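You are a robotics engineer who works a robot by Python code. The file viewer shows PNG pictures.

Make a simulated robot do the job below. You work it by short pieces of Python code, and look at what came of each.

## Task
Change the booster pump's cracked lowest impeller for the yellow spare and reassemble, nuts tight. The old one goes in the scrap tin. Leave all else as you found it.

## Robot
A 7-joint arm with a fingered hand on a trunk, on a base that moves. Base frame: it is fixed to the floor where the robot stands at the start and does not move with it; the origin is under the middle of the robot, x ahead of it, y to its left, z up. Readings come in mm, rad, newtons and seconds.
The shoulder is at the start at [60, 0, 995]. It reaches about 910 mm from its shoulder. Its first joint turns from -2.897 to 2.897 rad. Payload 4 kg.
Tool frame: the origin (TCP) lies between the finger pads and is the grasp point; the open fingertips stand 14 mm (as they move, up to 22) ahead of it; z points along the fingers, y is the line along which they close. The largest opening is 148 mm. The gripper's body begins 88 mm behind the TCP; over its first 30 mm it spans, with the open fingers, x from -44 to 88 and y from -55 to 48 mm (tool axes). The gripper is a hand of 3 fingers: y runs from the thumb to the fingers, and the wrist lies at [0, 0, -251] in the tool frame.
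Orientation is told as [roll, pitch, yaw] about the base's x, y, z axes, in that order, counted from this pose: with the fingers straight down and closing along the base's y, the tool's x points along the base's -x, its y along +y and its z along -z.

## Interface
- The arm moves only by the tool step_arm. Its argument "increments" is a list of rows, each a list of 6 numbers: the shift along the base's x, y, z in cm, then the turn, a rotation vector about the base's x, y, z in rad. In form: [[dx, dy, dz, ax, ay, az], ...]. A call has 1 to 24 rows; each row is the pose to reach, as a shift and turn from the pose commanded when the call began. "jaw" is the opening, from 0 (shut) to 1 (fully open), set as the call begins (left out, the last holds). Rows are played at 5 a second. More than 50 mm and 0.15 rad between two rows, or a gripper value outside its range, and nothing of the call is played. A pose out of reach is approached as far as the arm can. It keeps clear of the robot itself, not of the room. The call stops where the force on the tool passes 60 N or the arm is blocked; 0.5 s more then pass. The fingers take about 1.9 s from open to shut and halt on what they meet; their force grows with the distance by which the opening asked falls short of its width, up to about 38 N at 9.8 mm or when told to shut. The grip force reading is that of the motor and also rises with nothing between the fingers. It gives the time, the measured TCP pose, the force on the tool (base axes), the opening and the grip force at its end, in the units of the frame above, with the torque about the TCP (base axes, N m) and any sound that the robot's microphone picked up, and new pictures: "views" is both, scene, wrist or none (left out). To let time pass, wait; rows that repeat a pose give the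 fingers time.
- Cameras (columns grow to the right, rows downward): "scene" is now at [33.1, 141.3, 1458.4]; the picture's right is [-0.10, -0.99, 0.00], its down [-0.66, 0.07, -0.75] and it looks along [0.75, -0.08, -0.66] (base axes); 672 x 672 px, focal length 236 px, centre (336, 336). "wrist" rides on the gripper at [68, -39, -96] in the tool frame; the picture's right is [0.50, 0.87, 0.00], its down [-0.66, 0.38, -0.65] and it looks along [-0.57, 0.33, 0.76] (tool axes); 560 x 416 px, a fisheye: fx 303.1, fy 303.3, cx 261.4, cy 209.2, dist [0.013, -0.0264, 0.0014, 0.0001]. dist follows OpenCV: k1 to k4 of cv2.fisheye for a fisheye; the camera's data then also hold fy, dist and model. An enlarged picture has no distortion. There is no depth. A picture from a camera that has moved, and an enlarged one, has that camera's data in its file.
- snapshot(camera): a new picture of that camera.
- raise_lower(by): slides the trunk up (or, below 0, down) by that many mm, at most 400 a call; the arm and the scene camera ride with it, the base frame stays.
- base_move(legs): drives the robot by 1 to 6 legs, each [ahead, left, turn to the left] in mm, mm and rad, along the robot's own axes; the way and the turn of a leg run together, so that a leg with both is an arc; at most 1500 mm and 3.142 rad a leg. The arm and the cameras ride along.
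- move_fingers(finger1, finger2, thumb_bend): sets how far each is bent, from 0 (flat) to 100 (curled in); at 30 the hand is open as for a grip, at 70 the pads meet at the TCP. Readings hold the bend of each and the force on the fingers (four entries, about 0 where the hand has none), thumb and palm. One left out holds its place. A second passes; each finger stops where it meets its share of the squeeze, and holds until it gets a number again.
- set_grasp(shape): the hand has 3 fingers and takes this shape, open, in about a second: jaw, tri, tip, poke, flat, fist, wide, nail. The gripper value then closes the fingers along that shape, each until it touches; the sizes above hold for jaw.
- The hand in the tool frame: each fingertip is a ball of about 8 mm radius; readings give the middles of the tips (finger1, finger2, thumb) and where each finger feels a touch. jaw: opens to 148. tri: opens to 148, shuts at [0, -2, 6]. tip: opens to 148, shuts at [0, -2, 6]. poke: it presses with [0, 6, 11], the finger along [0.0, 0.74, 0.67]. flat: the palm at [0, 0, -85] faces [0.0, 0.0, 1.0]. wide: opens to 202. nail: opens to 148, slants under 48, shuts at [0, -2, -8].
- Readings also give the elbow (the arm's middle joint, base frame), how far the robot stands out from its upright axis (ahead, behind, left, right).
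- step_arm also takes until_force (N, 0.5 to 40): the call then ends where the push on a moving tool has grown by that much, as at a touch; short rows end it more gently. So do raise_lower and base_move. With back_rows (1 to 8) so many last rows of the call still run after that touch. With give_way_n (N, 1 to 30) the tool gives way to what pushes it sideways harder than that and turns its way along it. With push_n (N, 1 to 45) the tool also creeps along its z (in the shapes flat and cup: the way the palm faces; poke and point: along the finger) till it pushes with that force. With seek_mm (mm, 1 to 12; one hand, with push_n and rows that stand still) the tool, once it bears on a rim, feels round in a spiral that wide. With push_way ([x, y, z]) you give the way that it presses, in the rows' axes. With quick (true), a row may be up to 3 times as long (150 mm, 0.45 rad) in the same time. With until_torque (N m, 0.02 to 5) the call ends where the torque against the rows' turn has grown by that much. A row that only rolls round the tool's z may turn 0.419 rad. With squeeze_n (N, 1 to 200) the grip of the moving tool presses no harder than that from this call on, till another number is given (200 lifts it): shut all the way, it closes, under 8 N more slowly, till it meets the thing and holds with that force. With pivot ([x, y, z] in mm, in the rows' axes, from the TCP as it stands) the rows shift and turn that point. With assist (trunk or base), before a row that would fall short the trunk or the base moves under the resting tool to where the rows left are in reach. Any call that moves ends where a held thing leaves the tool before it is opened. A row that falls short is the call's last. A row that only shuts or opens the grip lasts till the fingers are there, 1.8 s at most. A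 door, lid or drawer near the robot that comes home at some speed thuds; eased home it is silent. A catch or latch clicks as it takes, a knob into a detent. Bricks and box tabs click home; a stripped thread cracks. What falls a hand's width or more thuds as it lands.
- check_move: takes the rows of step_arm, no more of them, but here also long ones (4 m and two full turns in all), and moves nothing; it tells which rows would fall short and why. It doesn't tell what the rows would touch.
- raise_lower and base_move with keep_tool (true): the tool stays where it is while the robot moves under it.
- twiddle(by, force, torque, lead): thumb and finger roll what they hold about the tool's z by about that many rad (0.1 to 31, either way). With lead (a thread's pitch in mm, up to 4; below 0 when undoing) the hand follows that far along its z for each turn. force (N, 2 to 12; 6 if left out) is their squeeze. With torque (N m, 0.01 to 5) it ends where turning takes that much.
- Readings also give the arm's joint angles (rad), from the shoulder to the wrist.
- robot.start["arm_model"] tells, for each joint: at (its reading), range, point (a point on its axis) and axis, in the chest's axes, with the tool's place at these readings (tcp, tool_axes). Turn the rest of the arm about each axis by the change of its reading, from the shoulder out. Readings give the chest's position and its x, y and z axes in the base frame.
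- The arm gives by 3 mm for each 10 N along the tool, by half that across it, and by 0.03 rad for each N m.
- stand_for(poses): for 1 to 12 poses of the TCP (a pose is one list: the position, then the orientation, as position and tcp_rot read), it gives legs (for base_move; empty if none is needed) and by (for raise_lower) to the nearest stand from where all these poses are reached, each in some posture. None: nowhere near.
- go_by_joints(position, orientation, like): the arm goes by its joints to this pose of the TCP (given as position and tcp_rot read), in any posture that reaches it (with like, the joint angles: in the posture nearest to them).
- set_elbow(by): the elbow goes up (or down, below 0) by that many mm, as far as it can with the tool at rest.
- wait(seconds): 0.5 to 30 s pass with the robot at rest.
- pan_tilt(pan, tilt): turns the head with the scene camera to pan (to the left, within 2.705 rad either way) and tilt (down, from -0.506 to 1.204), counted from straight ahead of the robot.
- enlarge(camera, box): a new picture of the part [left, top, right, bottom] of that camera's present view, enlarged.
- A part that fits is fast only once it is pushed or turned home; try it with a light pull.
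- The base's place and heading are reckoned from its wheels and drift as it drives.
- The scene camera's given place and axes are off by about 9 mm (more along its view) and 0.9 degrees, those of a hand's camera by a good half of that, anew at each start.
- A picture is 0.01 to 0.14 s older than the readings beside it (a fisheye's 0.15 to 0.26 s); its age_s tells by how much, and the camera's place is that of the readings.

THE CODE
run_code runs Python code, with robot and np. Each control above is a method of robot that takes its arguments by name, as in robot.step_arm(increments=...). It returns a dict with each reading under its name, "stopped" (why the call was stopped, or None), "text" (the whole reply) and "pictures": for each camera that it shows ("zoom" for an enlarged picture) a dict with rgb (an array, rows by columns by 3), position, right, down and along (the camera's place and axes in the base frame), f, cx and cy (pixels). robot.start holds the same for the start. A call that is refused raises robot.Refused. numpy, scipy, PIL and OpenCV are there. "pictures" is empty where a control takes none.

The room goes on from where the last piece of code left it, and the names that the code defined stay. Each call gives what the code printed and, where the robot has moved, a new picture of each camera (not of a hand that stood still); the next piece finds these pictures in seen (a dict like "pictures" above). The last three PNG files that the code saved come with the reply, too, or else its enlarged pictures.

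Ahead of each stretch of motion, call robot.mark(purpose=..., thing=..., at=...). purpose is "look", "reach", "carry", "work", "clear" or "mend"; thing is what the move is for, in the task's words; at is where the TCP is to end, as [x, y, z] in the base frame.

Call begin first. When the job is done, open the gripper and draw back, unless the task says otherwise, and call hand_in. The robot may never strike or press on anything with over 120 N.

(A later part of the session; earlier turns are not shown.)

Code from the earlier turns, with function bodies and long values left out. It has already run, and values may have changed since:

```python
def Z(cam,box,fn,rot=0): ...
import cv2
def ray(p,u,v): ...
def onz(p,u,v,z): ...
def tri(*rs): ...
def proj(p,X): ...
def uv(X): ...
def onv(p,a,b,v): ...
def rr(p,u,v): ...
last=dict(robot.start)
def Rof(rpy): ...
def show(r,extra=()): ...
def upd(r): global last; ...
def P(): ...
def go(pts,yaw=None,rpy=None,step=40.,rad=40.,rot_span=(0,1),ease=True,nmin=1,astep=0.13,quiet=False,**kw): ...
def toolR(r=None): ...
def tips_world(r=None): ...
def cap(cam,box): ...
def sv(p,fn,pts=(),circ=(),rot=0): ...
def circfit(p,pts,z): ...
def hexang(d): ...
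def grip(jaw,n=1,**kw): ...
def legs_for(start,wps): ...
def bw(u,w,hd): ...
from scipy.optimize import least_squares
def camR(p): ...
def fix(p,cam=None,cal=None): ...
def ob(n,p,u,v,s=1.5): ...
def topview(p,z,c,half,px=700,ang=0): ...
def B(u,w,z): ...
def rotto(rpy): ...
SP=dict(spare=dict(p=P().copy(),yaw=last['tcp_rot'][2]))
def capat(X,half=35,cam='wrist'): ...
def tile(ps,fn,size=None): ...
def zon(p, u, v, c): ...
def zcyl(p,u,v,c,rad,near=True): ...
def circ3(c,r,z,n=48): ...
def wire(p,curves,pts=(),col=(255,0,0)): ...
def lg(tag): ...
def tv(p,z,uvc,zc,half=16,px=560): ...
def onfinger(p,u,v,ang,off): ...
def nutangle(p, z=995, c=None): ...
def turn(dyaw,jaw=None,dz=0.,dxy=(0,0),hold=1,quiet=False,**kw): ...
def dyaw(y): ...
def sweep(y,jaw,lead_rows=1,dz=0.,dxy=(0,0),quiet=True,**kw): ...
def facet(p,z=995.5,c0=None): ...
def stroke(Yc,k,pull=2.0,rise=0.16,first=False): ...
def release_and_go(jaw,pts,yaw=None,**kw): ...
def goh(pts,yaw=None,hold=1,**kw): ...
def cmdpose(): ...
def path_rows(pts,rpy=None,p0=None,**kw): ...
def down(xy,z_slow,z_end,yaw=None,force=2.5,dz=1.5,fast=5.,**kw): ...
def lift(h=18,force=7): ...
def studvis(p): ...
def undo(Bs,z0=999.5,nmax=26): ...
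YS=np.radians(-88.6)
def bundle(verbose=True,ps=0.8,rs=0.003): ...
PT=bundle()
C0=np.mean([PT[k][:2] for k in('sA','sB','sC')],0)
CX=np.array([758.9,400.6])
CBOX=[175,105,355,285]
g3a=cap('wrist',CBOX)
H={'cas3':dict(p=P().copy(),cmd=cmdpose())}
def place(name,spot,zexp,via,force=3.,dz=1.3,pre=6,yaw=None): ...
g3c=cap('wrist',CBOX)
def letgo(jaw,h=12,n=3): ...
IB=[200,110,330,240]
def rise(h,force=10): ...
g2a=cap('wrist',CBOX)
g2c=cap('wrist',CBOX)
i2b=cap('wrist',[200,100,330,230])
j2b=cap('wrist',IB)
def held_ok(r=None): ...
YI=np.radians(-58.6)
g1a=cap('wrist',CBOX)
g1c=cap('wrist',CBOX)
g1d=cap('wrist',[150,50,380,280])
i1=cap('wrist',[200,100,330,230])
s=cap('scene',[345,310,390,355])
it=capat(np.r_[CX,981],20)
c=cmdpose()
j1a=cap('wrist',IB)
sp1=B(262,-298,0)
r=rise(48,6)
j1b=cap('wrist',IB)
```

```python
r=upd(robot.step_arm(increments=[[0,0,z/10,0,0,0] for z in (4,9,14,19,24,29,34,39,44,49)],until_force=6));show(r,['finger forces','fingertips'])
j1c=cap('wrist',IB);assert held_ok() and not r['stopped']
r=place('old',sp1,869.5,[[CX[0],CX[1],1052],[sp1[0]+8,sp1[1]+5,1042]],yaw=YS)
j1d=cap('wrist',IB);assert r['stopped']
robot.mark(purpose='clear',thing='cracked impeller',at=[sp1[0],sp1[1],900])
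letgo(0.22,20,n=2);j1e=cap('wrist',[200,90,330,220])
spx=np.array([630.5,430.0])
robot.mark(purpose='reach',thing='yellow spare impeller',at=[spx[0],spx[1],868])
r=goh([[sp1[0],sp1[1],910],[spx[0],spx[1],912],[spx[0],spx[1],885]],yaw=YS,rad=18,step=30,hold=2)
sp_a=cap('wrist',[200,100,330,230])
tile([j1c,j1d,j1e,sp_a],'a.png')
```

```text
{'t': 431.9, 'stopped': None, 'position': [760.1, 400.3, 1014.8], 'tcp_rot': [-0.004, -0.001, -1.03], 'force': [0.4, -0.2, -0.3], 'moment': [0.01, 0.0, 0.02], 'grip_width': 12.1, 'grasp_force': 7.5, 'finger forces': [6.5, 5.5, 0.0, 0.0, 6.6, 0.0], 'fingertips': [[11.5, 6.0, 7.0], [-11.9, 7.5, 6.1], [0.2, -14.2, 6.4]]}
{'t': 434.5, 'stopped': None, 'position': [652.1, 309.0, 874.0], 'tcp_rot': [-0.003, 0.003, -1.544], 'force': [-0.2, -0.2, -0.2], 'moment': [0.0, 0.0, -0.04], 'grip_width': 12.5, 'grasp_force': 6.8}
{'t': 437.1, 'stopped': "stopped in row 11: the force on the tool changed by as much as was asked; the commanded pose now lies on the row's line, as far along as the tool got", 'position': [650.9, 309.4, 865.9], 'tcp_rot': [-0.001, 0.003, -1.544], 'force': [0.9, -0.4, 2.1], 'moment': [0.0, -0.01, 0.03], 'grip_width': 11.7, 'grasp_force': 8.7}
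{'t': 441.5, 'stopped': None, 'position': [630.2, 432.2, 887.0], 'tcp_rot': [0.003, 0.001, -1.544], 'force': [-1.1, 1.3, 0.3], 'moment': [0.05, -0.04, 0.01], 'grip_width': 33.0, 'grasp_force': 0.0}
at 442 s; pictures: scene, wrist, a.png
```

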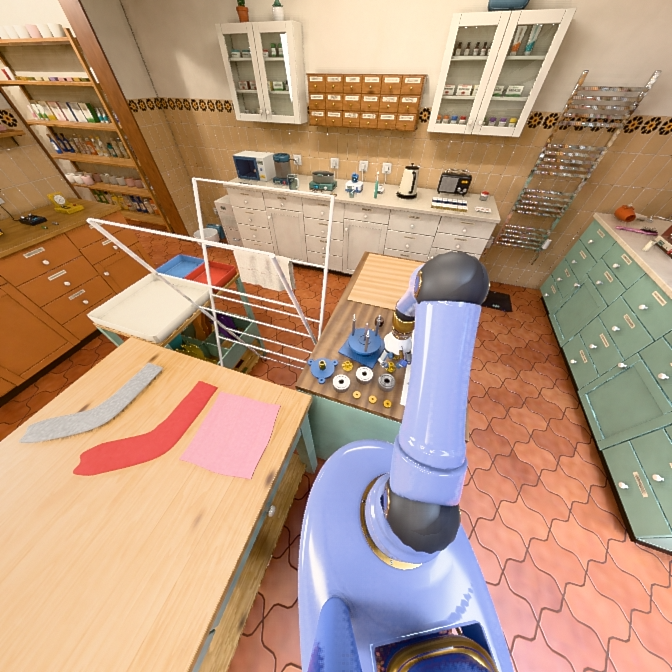

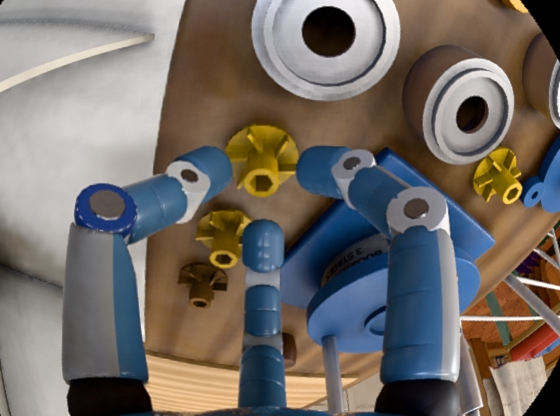

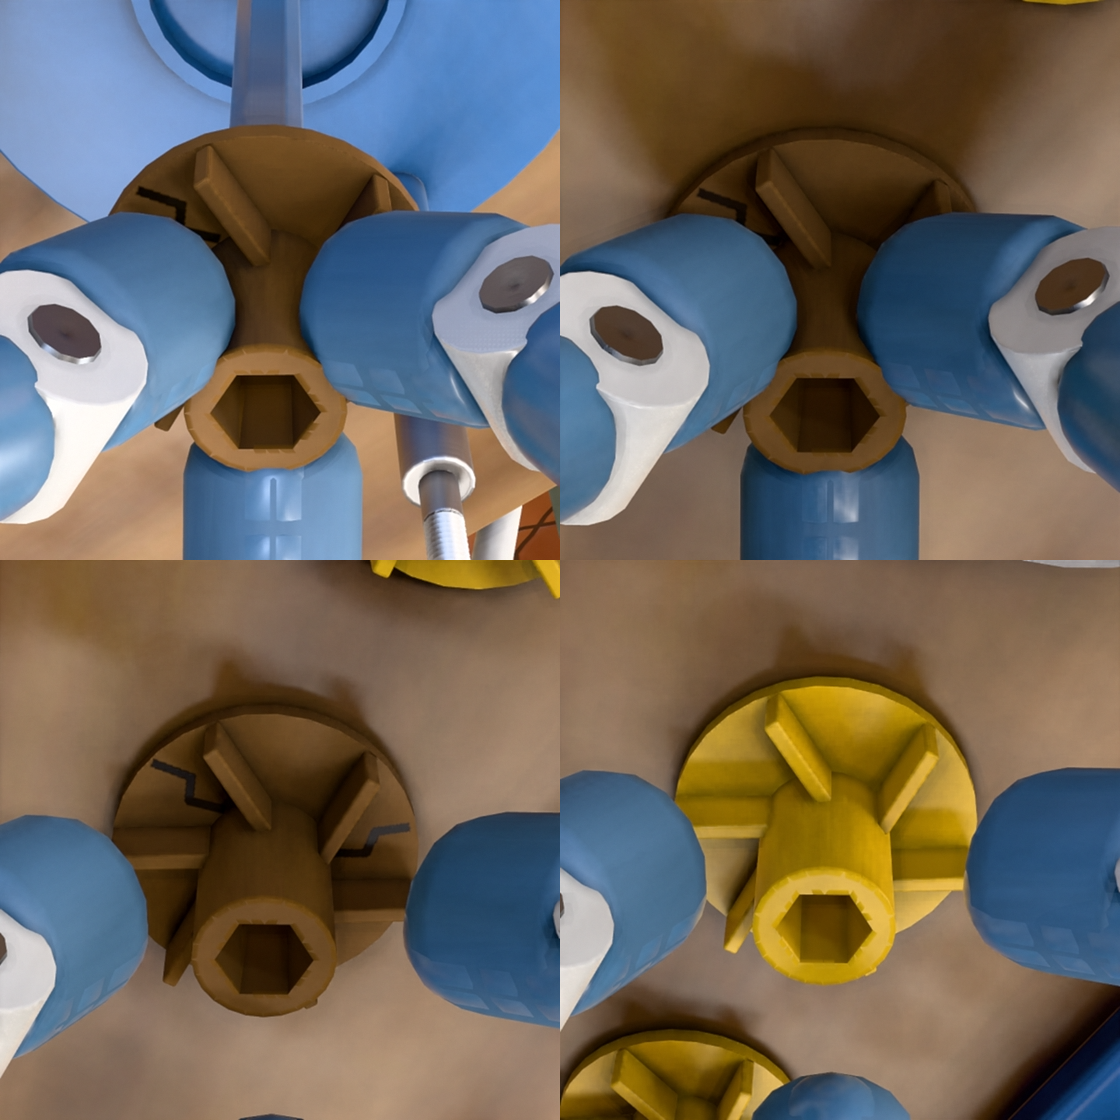

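```python
def hexloc(p,h,z):
    Q=np.array([onz(fix(p),*q,z) for q in h]);c=Q.mean(0);return c,np.linalg.norm(Q-c,axis=1).mean(),np.degrees(hexang(Q-c))
hs=[(239,335),(288,335),(314,370),(290,403),(239,403),(214,368)]
print(hexloc(sp_a,hs,866.6))
ho=[(237,375),(295,375),(321,412),(294,448),(239,448),(210,411)]
for dz in (0,1,2): 
    c,rr_,an=hexloc(j1c,ho,j1c['tool_p'][2]-dz);print(dz,j1c['tool_R'].T@(c-j1c['tool_p']),rr_,an)
c,_,an=hexloc(sp_a,hs,866.6)
r=goh([[c[0],c[1]-0.5,878],[c[0],c[1]-0.5,866.8]],step=7,rad=4,hold=0)
r=grip(0,squeeze_n=10);print(r.get('touch'))
sp_b=cap('wrist',IB)
robot.mark(purpose='carry',thing='yellow spare impeller',at=[CX[0],CX[1],918])
r=goh([[c[0],c[1],1045],[CX[0],CX[1],1050],[CX[0]+0.3,CX[1]+0.3,1030]],yaw=YI,rad=30,step=32,hold=2,rot_span=(0.4,0.9))
sp_c=cap('wrist',IB);print(held_ok(),r['fingertips'])
sA_=capat(PT['sA'],20);sh=cap('wrist',[225,70,305,150])
tile([sp_b,sp_c,wire(sA_,[],[PT['sA']]),wire(sh,[circ3(CX,5.2,z) for z in (892,930,960)])],'a.png')
s=cap('scene',[347,297,387,337]);sv(s,'b.png')
```

```text
(array([631.5 , 428.15, 866.6 ]), np.float64(5.880880080763103), np.float64(-28.382454354397055))
0 [-0.73  1.72 -0.01] 5.787395920286696 1.3506736497164524
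1 [-1.47  2.15  0.99] 5.846072764927118 1.350673649716375
2 [-2.2   2.57  1.99] 5.904749609567511 1.3506736497163767
{'t': 442.9, 'stopped': None, 'position': [630.9, 429.2, 866.6], 'tcp_rot': [0.002, 0.001, -1.544], 'force': [-0.2, 0.3, -0.1], 'moment': [-0.02, -0.02, 0.03], 'grip_width': 33.0, 'grasp_force': 0.0}
{'t': 444.6, 'stopped': None, 'position': [631.0, 429.3, 866.5], 'tcp_rot': [0.002, 0.001, -1.544], 'force': [1.0, 1.0, 0.2], 'moment': [-0.01, -0.04, -0.01], 'grip_width': 11.8, 'grasp_force': 7.0, 'fingertips': [[11.8, 6.2, 5.7], [-12.0, 7.4, 4.6], [0.5, -11.5, 5.4]], 'finger forces': [6.4, 6.5, 0.0, 0.0, 6.7, 0.0]}
[[6.6, 3.9, 5.9], [-6.8, 2.9, 4.7], [0.0, -6.3, 6.0]]
{'t': 447.5, 'stopped': None, 'position': [759.2, 400.6, 1029.8], 'tcp_rot': [0.002, 0.002, -1.029], 'force': [0.0, 0.7, 0.2], 'moment': [-0.04, 0.01, 0.0], 'grip_width': 11.9, 'grasp_force': 10.0}
True [[12.0, 7.6, 5.5], [-12.0, 7.4, 4.6], [-0.2, -12.3, 5.1]]
at 448 s; pictures: scene, wrist, a.png, b.png
```

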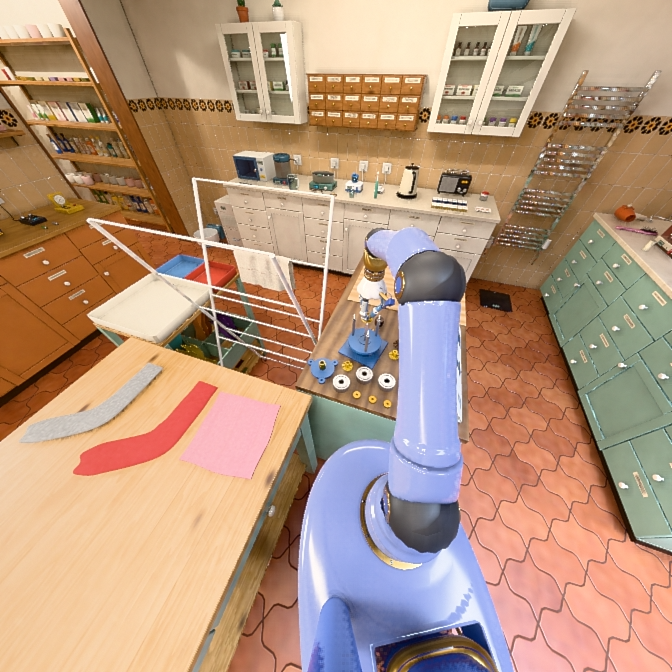

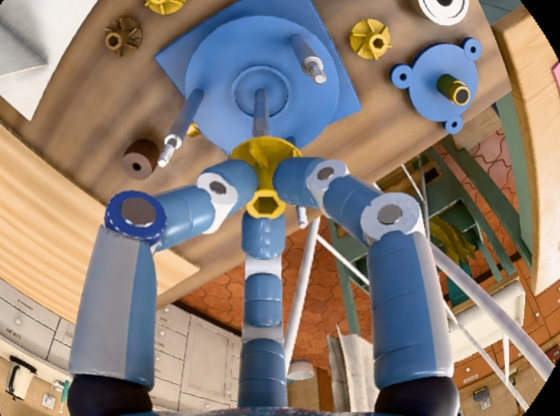

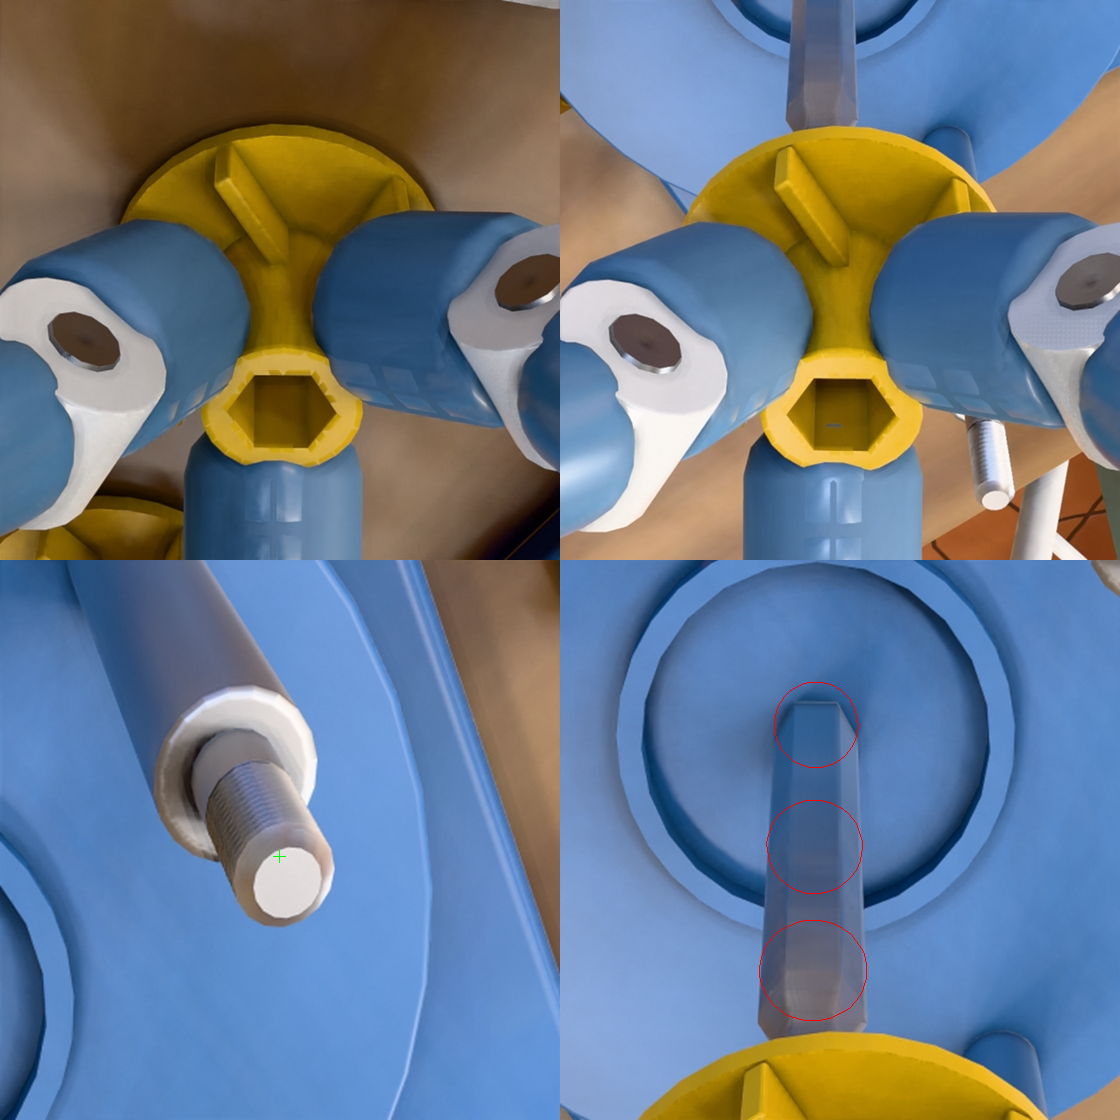

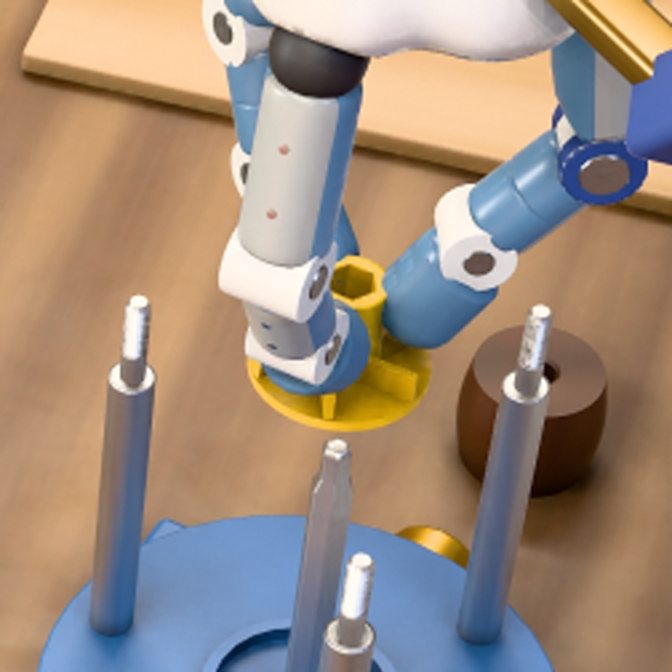

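```python
hs2=[(255,379),(311,379),(336,415),(309,451),(253,451),(226,415)]
top,rr_,an=hexloc(sp_c,hs2,P()[2]);print('hub top',top,rr_,an)
dc=circfit(fix(sp_c),[(126,222),(180,166),(280,137),(380,165),(432,212)],P()[2]-22.6);print('disc',dc)
print('old disc',circfit(fix(j1c),[(113,213),(165,163),(266,137),(366,163),(417,210)],j1c['tool_p'][2]-22.6),j1c['tool_p'])
dA=onz(fix(sA_),288,322,PT['sA'][2])-PT['sA'];dB=onz(fix(sp_c),433,498,PT['sB'][2])-PT['sB'];print(dA,dB)
print('ring',[(z,circfit(fix(sh),[(57,170),(110,50),(400,48),(455,170),(400,305),(110,305)],z)) for z in (893,895)])
print('scene',tri(ray(fix(s),337,446),ray(fix(it),302,240)))
```

```text
hub top [ 763.2   400.98 1029.8 ] 5.7890949142098185 1.0400819054666113
disc (array([763.11, 401.07]), np.float64(20.14222831373786), np.float64(0.13831952913351842))
old disc (array([762.55, 400.06]), np.float64(20.425699291768385), np.float64(0.03878577800329808)) [ 760.1  400.3 1014.8]
[ 1.57 -0.1   0.  ] [ 0.31 -0.09  0.  ]
ring [(893, (array([761.17, 399.26]), np.float64(24.177204733388336), np.float64(0.6096836644435122))), (895, (array([760.56, 399.61]), np.float64(23.972512796448292), np.float64(0.6045218878165883)))]
scene (array([759.32, 400.45, 980.08]), [1.3015676090237538, 1.301567609023717])
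at 448 s; pictures: none, as the robot has not moved
```

```python
print(j1b['tool_p'],'tip',onz(fix(j1b),260,526,980.5),'hub',onz(fix(j1b),265,408,j1b['tool_p'][2]),'disc',circfit(fix(j1b),[(113,213),(165,163),(266,137),(366,163),(417,210)],j1b['tool_p'][2]-22.6)[0])
print('ring',circfit(fix(j1b),[(97,85),(110,25),(420,25),(436,95),(420,165),(115,165)],894))
print('j1c ring',circfit(fix(j1c),[(132,0),(160,55),(215,95),(320,98),(380,55),(407,0)],894),'studB',onz(fix(j1c),447,575,PT['sB'][2]))
print('j2b',j2b['tool_p'],onz(fix(j2b),268,510,980.5),onz(fix(j2b),268,420,j2b['tool_p'][2]-0.5))
```

```text
[759.6 401.  967.5] tip [762.48 397.43 980.5 ] hub [759.13 399.74 967.5 ] disc [760.39 399.02]
ring (array([761.83, 397.93]), np.float64(25.390761191951363), np.float64(0.2429496353168581))
j1c ring (array([762.45, 400.03]), np.float64(25.185335910461717), np.float64(0.13313469213434814)) studB [811.01 401.64 998.85]
j2b [758.6 401.9 972.2] [763.87 394.81 980.5 ] [760.27 397.95 971.7 ]
at 448 s; pictures: none, as the robot has not moved
```

```python
c=cmdpose();print(c,P())
tgt=c[:2]+[-1.7,-1.4]
r=down(tgt,1010,984,dz=1.8,fast=4,force=3.5);print(r['finger forces'])
q=cap('wrist',IB);sv(q,'a.png');s=cap('scene',[347,302,387,342]);sv(s,'b.png')
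```

```text
[ 758.99  400.98 1030.46] [ 759.2  400.6 1029.8]
{'t': 451.8, 'stopped': None, 'position': [757.5, 399.4, 984.2], 'tcp_rot': [0.003, 0.0, -1.029], 'force': [0.5, -0.2, 0.0], 'moment': [0.01, 0.0, 0.03], 'grip_width': 11.9, 'grasp_force': 10.2}
[8.6, 9.5, 0.1, 0.1, 8.5, 0.0]
at 452 s; pictures: scene, wrist, a.png, b.png
```

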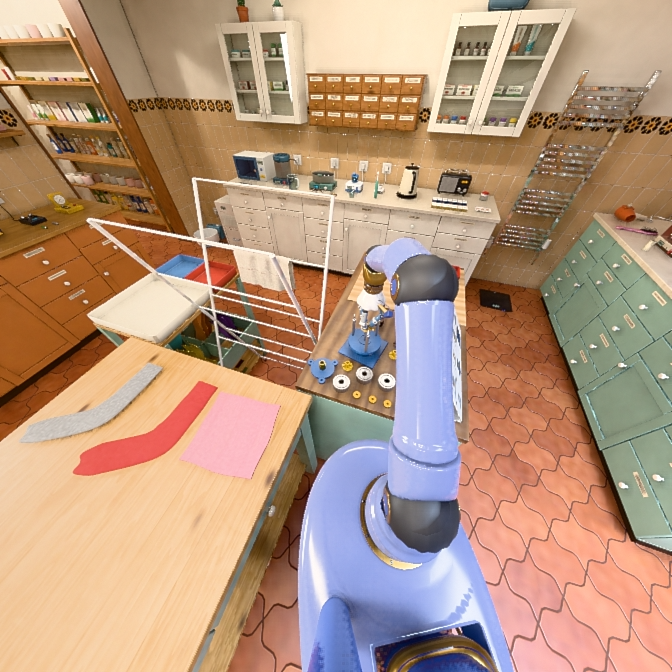

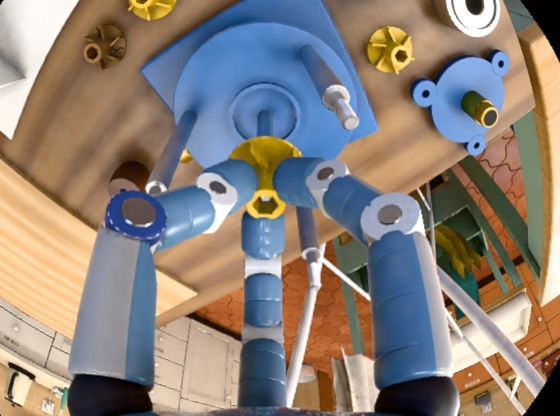

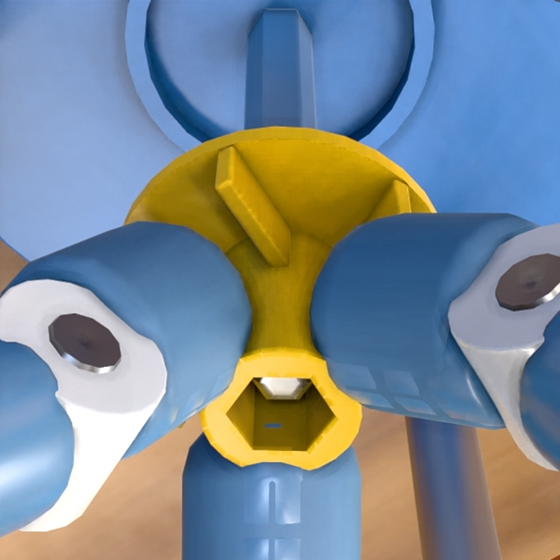

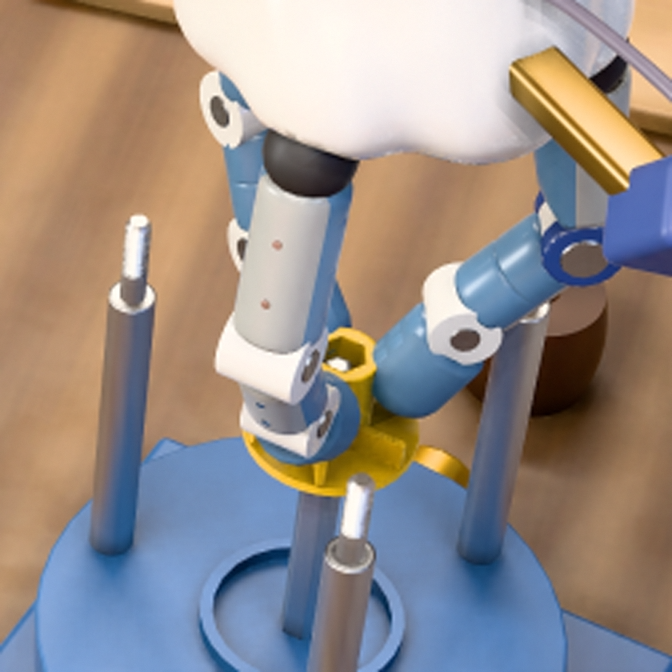

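```python
r=down(tgt+[0.3,0.2],924,912,dz=1.3,fast=5,force=5,squeeze_n=7);print(r['finger forces'])
q=cap('wrist',IB);tile([j1a,q],'a.png');s=cap('scene',[345,310,390,355]);sv(s,'b.png')
```

```text
{'t': 456.6, 'stopped': "stopped in row 21: the force on the tool changed by as much as was asked; the commanded pose now lies on the row's line, as far along as the tool got", 'position': [758.7, 399.9, 918.6], 'tcp_rot': [0.004, -0.002, -1.03], 'force': [-0.1, 0.2, 2.9], 'moment': [0.0, 0.0, -0.01], 'grip_width': 12.8, 'grasp_force': 6.8}
[6.4, 7.0, 0.0, 0.0, 7.4, 0.0]
at 457 s; pictures: scene, wrist, a.png, b.png
```

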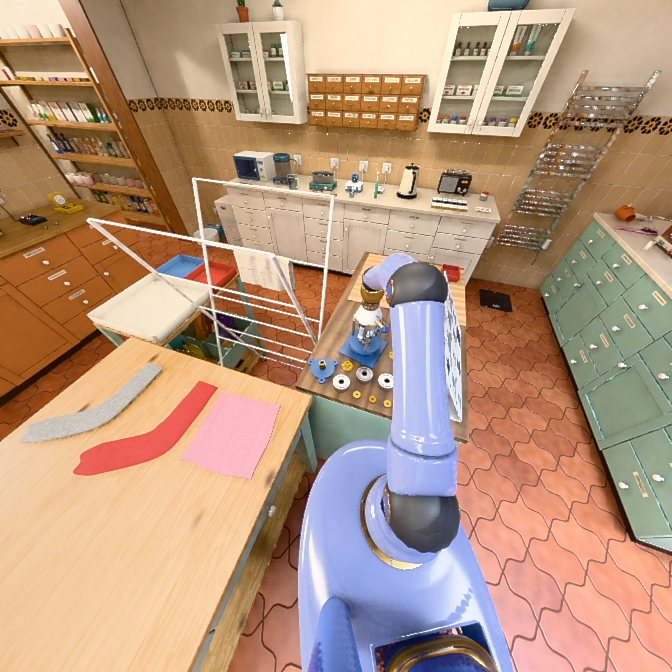

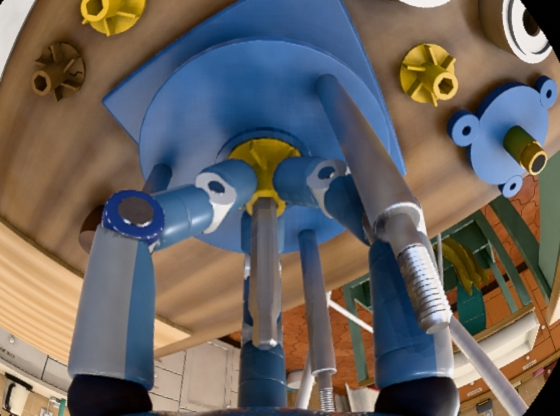

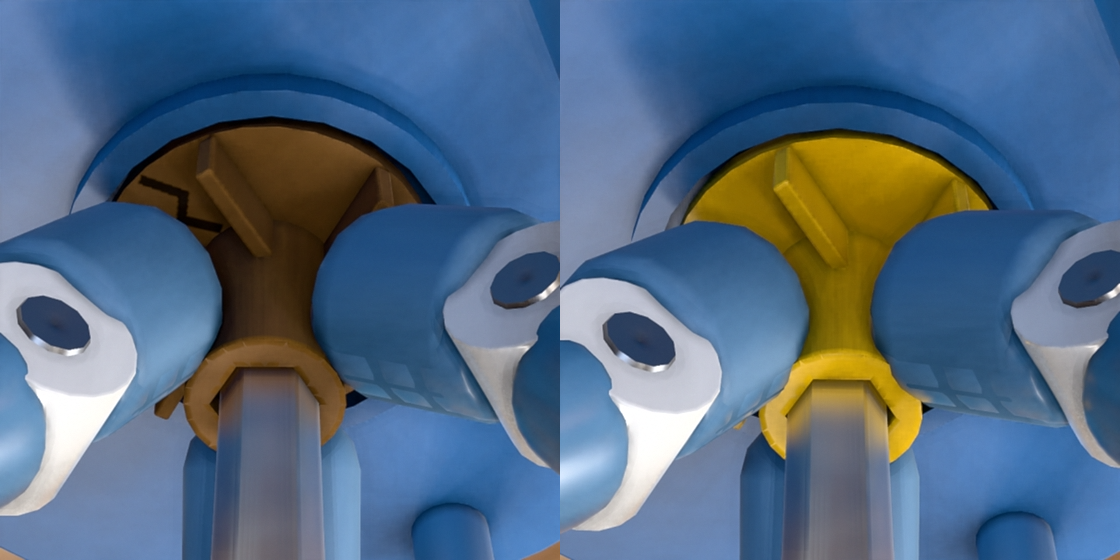

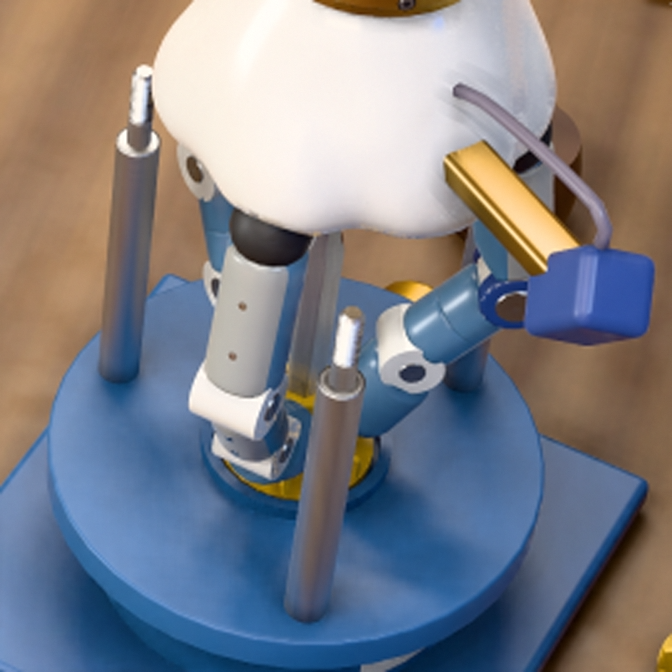

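```python
def up_and_over(target,zhover,jaw_rel,jaw,yaw,zup=1040,hold=1):
    c=cmdpose()
    rows=[[0,0,0.015,0,0,0],[0,0,0.03,0,0,0],[0,0,0.6,0,0,0],[0,0,2.0,0,0,0]]
    z=c[2]+20
    while z<1000-1: z=min(z+30,1005);rows.append([0,0,(z-c[2])/10,0,0,0])
    r=upd(robot.step_arm(increments=rows,jaw=jaw_rel));chk=cap('wrist',[190,50,340,200])
    r=goh([[c[0],c[1],zup+8],[target[0],target[1],zup-5],[target[0],target[1],zhover]],yaw=yaw,rad=30,hold=hold,jaw=jaw,rot_span=(0.2,0.7))
    return chk
robot.mark(purpose='clear',thing='yellow spare impeller',at=[CX[0],CX[1],1005])
t=SP['cas1']['p']
def out_up(jaw_rel,n=2,ztop=1005):
    c=cmdpose();rows=[[0,0,0.015*(i+1),0,0,0] for i in range(n)]+[[0,0,0.6,0,0,0],[0,0,2.0,0,0,0]];z=c[2]+20
    while z<ztop-1: z=min(z+30,ztop);rows.append([0,0,(z-c[2])/10,0,0,0])
    r=upd(robot.step_arm(increments=rows,jaw=jaw_rel));show(r);return cap('wrist',[190,50,340,200])
def over(target,zhover,jaw,yaw,zup=1040,hold=2):
    c=cmdpose()
    return goh([[c[0],c[1],zup+8],[target[0],target[1],zup-5],[target[0],target[1],zhover]],yaw=yaw,rad=30,hold=hold,jaw=jaw,rot_span=(0.2,0.7))
chk=out_up(0.2)
robot.mark(purpose='reach',thing='lowest stage casing',at=list(t))
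over(t,t[2]+30,0.46,YS)
hv=cap('wrist',[150,50,380,280]);tile([chk,hv,g1d],'a.png');print(g1d['tool_p'],hv['tool_p'])
```

```text
{'t': 459.2, 'stopped': None, 'position': [757.1, 400.7, 1006.6], 'tcp_rot': [0.004, -0.002, -1.03], 'force': [-0.2, -0.4, 0.2], 'moment': [0.03, -0.02, 0.0], 'grip_width': 29.0, 'grasp_force': 0.0}
{'t': 461.9, 'stopped': None, 'position': [615.1, 505.2, 894.0], 'tcp_rot': [-0.004, 0.001, -1.544], 'force': [0.3, 0.2, -0.4], 'moment': [0.0, 0.01, 0.01], 'grip_width': 66.8, 'grasp_force': 0.1}
[614.7 507.2 891.2] [615.1 505.2 894. ]
at 462 s; pictures: scene, wrist, a.png
```

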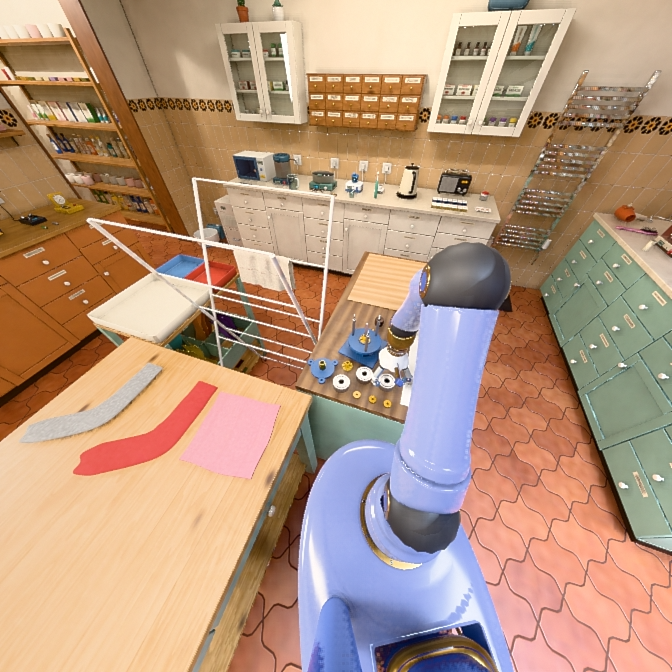

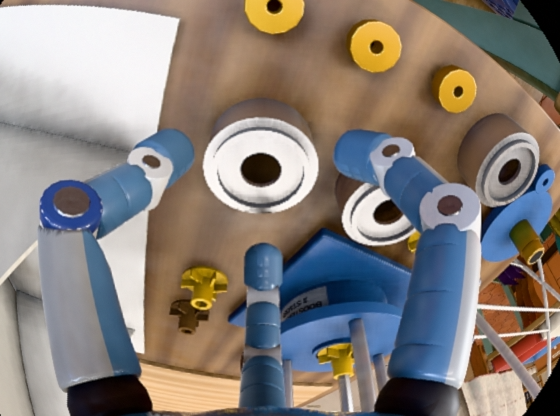

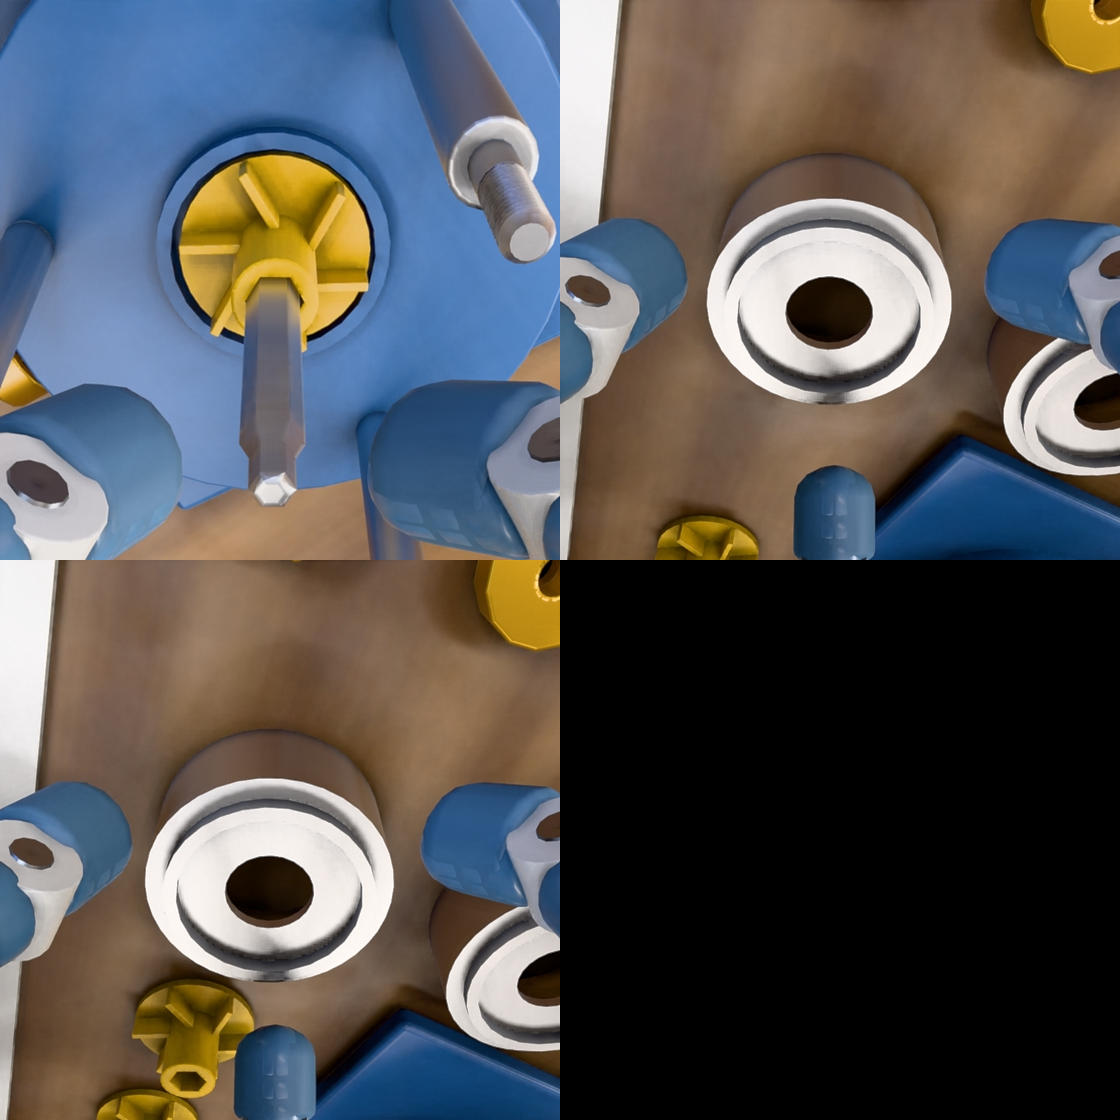

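```python
def ringfit(p,z,c0,r0,dr=3.0,sign=-1,chan=None,amask=None,show_=None):
    half=r0+dr+3;px=int(half*2*14);im=topview(p,z,c0,half,px).astype('f4')
    g=im.mean(2) if chan is None else im@np.array(chan,'f4');g=cv2.GaussianBlur(g,(0,0),1.2)
    a=np.linspace(0,2*np.pi,180,endpoint=False);rs=np.arange(r0-dr,r0+dr,0.04);k=(px-1)/(2*half)
    x=(np.outer(np.cos(a),rs)+half)*k;y=(half-np.outer(np.sin(a),rs))*k
    prof=cv2.remap(g,x.astype('f4'),y.astype('f4'),cv2.INTER_LINEAR);d=np.gradient(prof,axis=1)*sign
    i=d.argmax(1);w=d.max(1);ok=w>np.percentile(w,30)
    Q=np.c_[rs[i]*np.cos(a),rs[i]*np.sin(a)][ok]
    rng=np.random.default_rng(0);best=None
    for _ in range(300):
        T=Q[rng.choice(len(Q),3,replace=False)]
        try: s=np.linalg.solve(np.c_[2*T,np.ones(3)],(T**2).sum(1))
        except: continue
        r=np.sqrt(s[2]+s[0]**2+s[1]**2);inl=np.abs(np.linalg.norm(Q-s[:2],axis=1)-r)<0.25
        if abs(r-r0)<dr and (best is None or inl.sum()>best.sum()): best=inl
    T=Q[best];s=np.linalg.lstsq(np.c_[2*T,np.ones(len(T))],(T**2).sum(1),rcond=None)[0]
    return np.array(c0[:2])+s[:2],float(np.sqrt(s[2]+s[0]**2+s[1]**2)),int(best.sum())
def inhand_casing(p):
    cam=fix(p);tp=p['tool_p'];z=tp[2]+6
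    c,r,n=ringfit(p,z,tp,29.3,dr=4)
    k=29.2/r;X=cam['position']+(np.r_[c,z]-cam['position'])*k
    return X-tp,n
for n,p in zip('g3a g3c g2a g2c g1a g1c'.split(),(g3a,g3c,g2a,g2c,g1a,g1c)): print(n,p['tool_p'],inhand_casing(p),ringfit(p,p['tool_p'][2]+6,p['tool_p'],29.3,dr=4))
r=goh([[t[0],t[1],862.3]],step=14,hold=0)
r=grip(0,squeeze_n=12)
robot.mark(purpose='carry',thing='lowest stage casing',at=[CX[0],CX[1],914])
r=goh([[t[0],t[1],1045],[CX[0],CX[1],1055],[CX[0],CX[1]+0.3,985]],rad=30,step=32,hold=2)
m1=cap('wrist',CBOX);print(inhand_casing(m1),held_ok());sv(m1,'a.png')
```

```text
g3a [758.7 401.3 962.8] (array([ 0.93, -2.66,  5.4 ]), 126) (array([759.35, 399.11]), 29.011216472364975, 126)
g3c [743.9 592.5 860. ] (array([ 1.45, -2.97,  5.38]), 126) (array([745.05, 590.03]), 29.00219921738386, 126)
g2a [758.6 401.1 938. ] (array([ 0.42, -2.16,  4.94]), 123) (array([758.51, 399.77]), 28.867150015657078, 123)
g2c [692.  519.9 859.7] (array([ 2.04, -1.6 ,  5.87]), 126) (array([693.97, 518.4 ]), 29.15732704283796, 126)
g1a [759.4 402.4 914.7] (array([-0.65, -1.97,  2.37]), 123) (array([757.08, 403.18]), 28.09452446182837, 123)
g1c [614.  505.2 862.8] (array([ 1.14, -2.32,  2.51]), 126) (array([613.49, 505.58]), 28.13162956452468, 126)
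{'t': 463.4, 'stopped': None, 'position': [613.1, 505.9, 862.9], 'tcp_rot': [-0.004, 0.001, -1.544], 'force': [0.0, 0.1, 0.0], 'moment': [0.01, 0.0, 0.0], 'grip_width': 66.8, 'grasp_force': 0.0}
{'t': 464.5, 'stopped': None, 'position': [613.5, 504.7, 861.6], 'tcp_rot': [-0.004, 0.001, -1.544], 'force': [-0.3, 0.3, 0.7], 'moment': [0.04, -0.02, -0.02], 'grip_width': 53.4, 'grasp_force': 12.3, 'fingertips': [[29.5, 15.9, 4.5], [-30.2, 17.7, 6.1], [-0.3, -34.1, 6.1]], 'finger forces': [7.7, 8.7, 0.0, 0.1, 8.4, 0.1]}
{'t': 468.1, 'stopped': None, 'position': [760.6, 400.2, 985.3], 'tcp_rot': [-0.004, 0.001, -1.544], 'force': [-0.1, -0.5, -2.1], 'moment': [0.02, 0.02, 0.0], 'grip_width': 52.6, 'grasp_force': 11.7}
(array([ 0.82, -1.84,  4.07]), 126) True
at 468 s; pictures: scene, wrist, a.png
```

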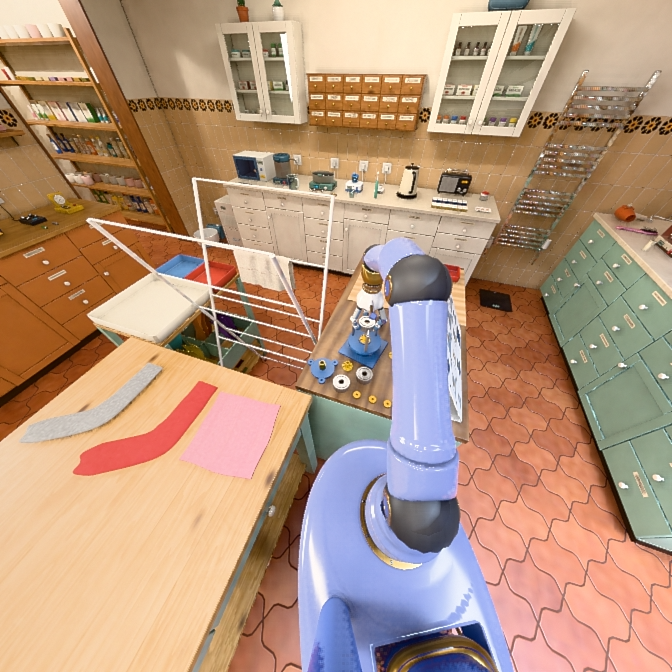

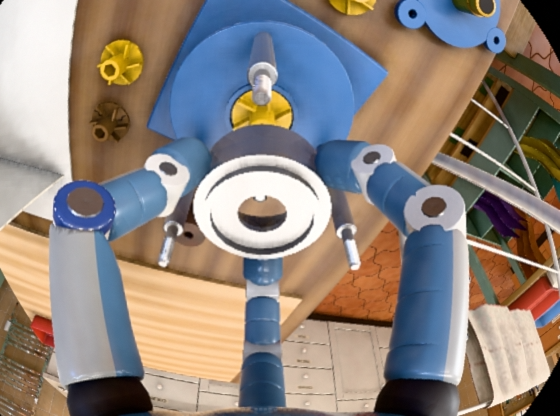

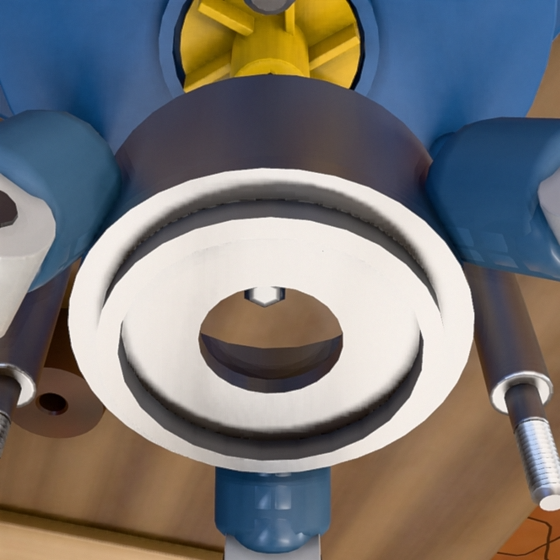

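```python
c=cmdpose();print(c)
r=goh([[758.3,401.0,975],[758.3,401.0,921.5]],step=12,rad=5,hold=2)
m1=cap('wrist',CBOX);print(inhand_casing(m1))
def studs_seen(keys=('sB','sC'),half=25): return [capat(PT[k]-[0,0,100],half) for k in keys]
tile([m1,g1a],'a.png')
f_=cap('wrist',[130,0,400,270]);wire(f_,[circ3(C0,64.5,891),circ3(C0,63,891)]).save('b.png')
s=cap('scene',[345,315,390,360]);sv(s,'c.png')
```

```text
[758.87 401.06 985.1 ]
{'t': 470.2, 'stopped': None, 'position': [758.8, 401.0, 920.7], 'tcp_rot': [-0.004, 0.002, -1.544], 'force': [-0.6, 0.5, -1.4], 'moment': [0.05, 0.01, 0.02], 'grip_width': 52.5, 'grasp_force': 12.0}
(array([ 0.82, -3.65,  4.45]), 125)
at 470 s; pictures: scene, wrist, a.png, b.png, c.png
```

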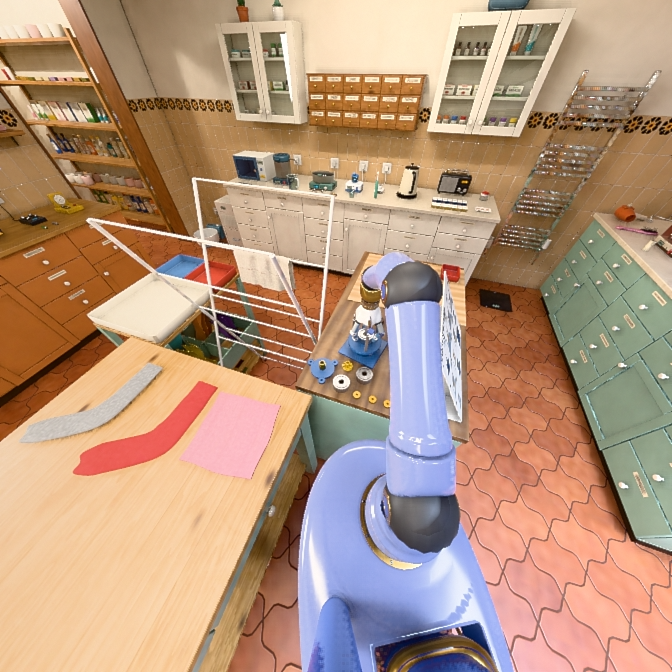

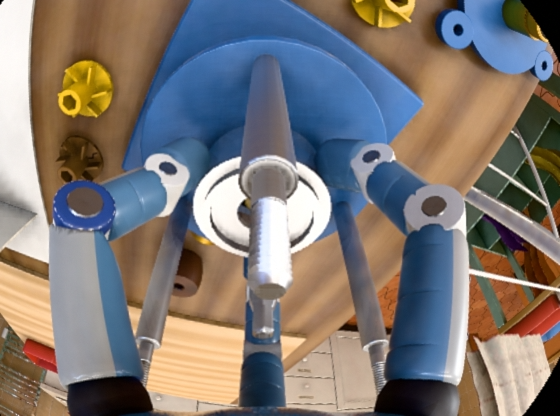

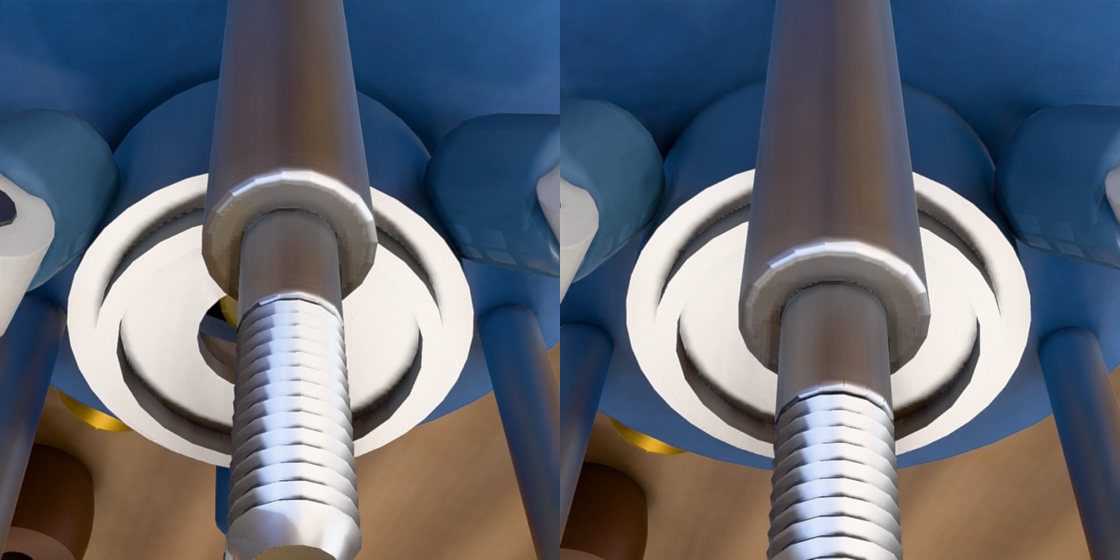

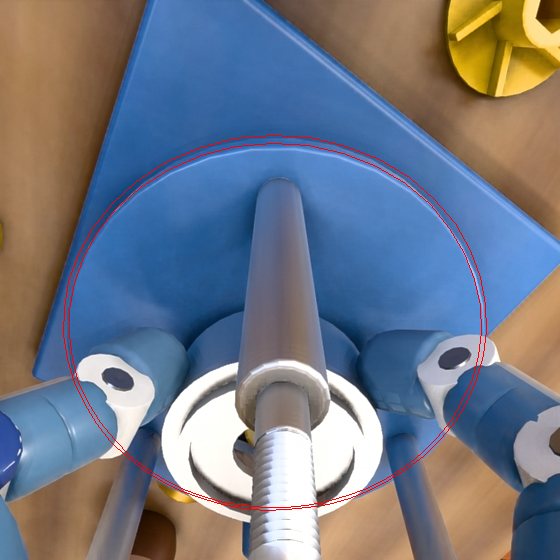

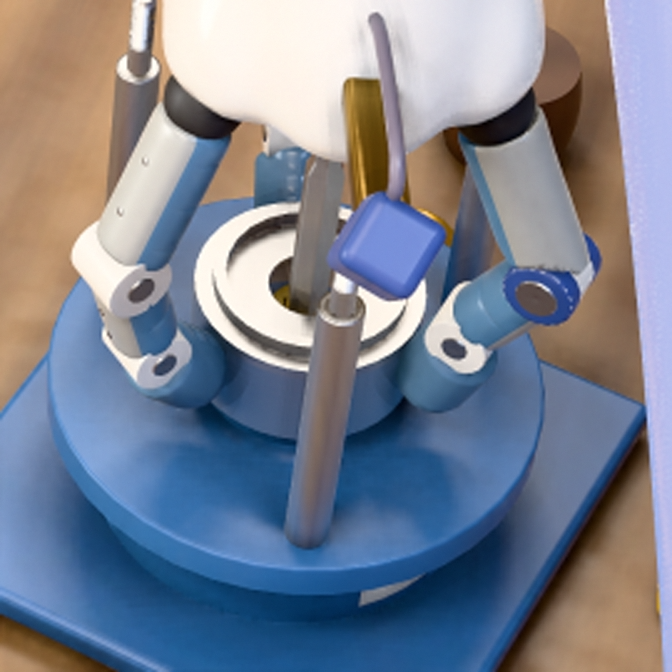

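```python
def casing_world(p):
    cam=fix(p);tp=p['tool_p'];z=tp[2]+5;c,r,n=ringfit(p,z,tp,29.3,dr=4)
    return cam['position']+(np.r_[c,z]-cam['position'])*29.2/r
def relshift(pref,pnow,pts):
    X=[onz(fix(pref),*a,z) for a,b,z in pts]
    s=least_squares(lambda d:np.concatenate([proj(fix(pnow),x+d)-b for x,(a,b,z) in zip(X,pts)]),np.zeros(3));return s.x,s.fun
d,res=relshift(g1a,m1,[((275,242),(289,170),974),((512,328),(507,305),891),((22,324),(40,303),891),((275,384),(289,293),983)])
print(d,res);e=casing_world(m1)-(casing_world(g1a)+d);print('casing off',e)
```

```text
[ 1.17 -2.67 -0.4 ] [ 0.14  3.97  0.61 -0.35 -5.31 -4.39  1.22 -2.2 ]
casing off [-0.3  -0.42  8.47]
at 470 s; pictures: none, as the robot has not moved
```

```python
c=cmdpose()
r=down(c[:2]+[0.3,0.4],c[2],907,dz=1.0,force=5)
m2=cap('wrist',CBOX);tile([m2,g1a],'a.png');s=cap('scene',[345,315,390,360]);sv(s,'b.png');print(casing_world(m2),casing_world(g1a))
```

```text
{'t': 473.2, 'stopped': "stopped in row 12: the force on the tool changed by as much as was asked; the commanded pose now lies on the row's line, as far along as the tool got", 'position': [759.5, 402.2, 914.4], 'tcp_rot': [-0.004, 0.001, -1.544], 'force': [0.4, 0.8, -0.6], 'moment': [0.01, -0.03, 0.01], 'grip_width': 52.1, 'grasp_force': 12.0}
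[759.69 399.6  917.98] [758.76 400.42 917.07]
at 473 s; pictures: scene, wrist, a.png, b.png
```

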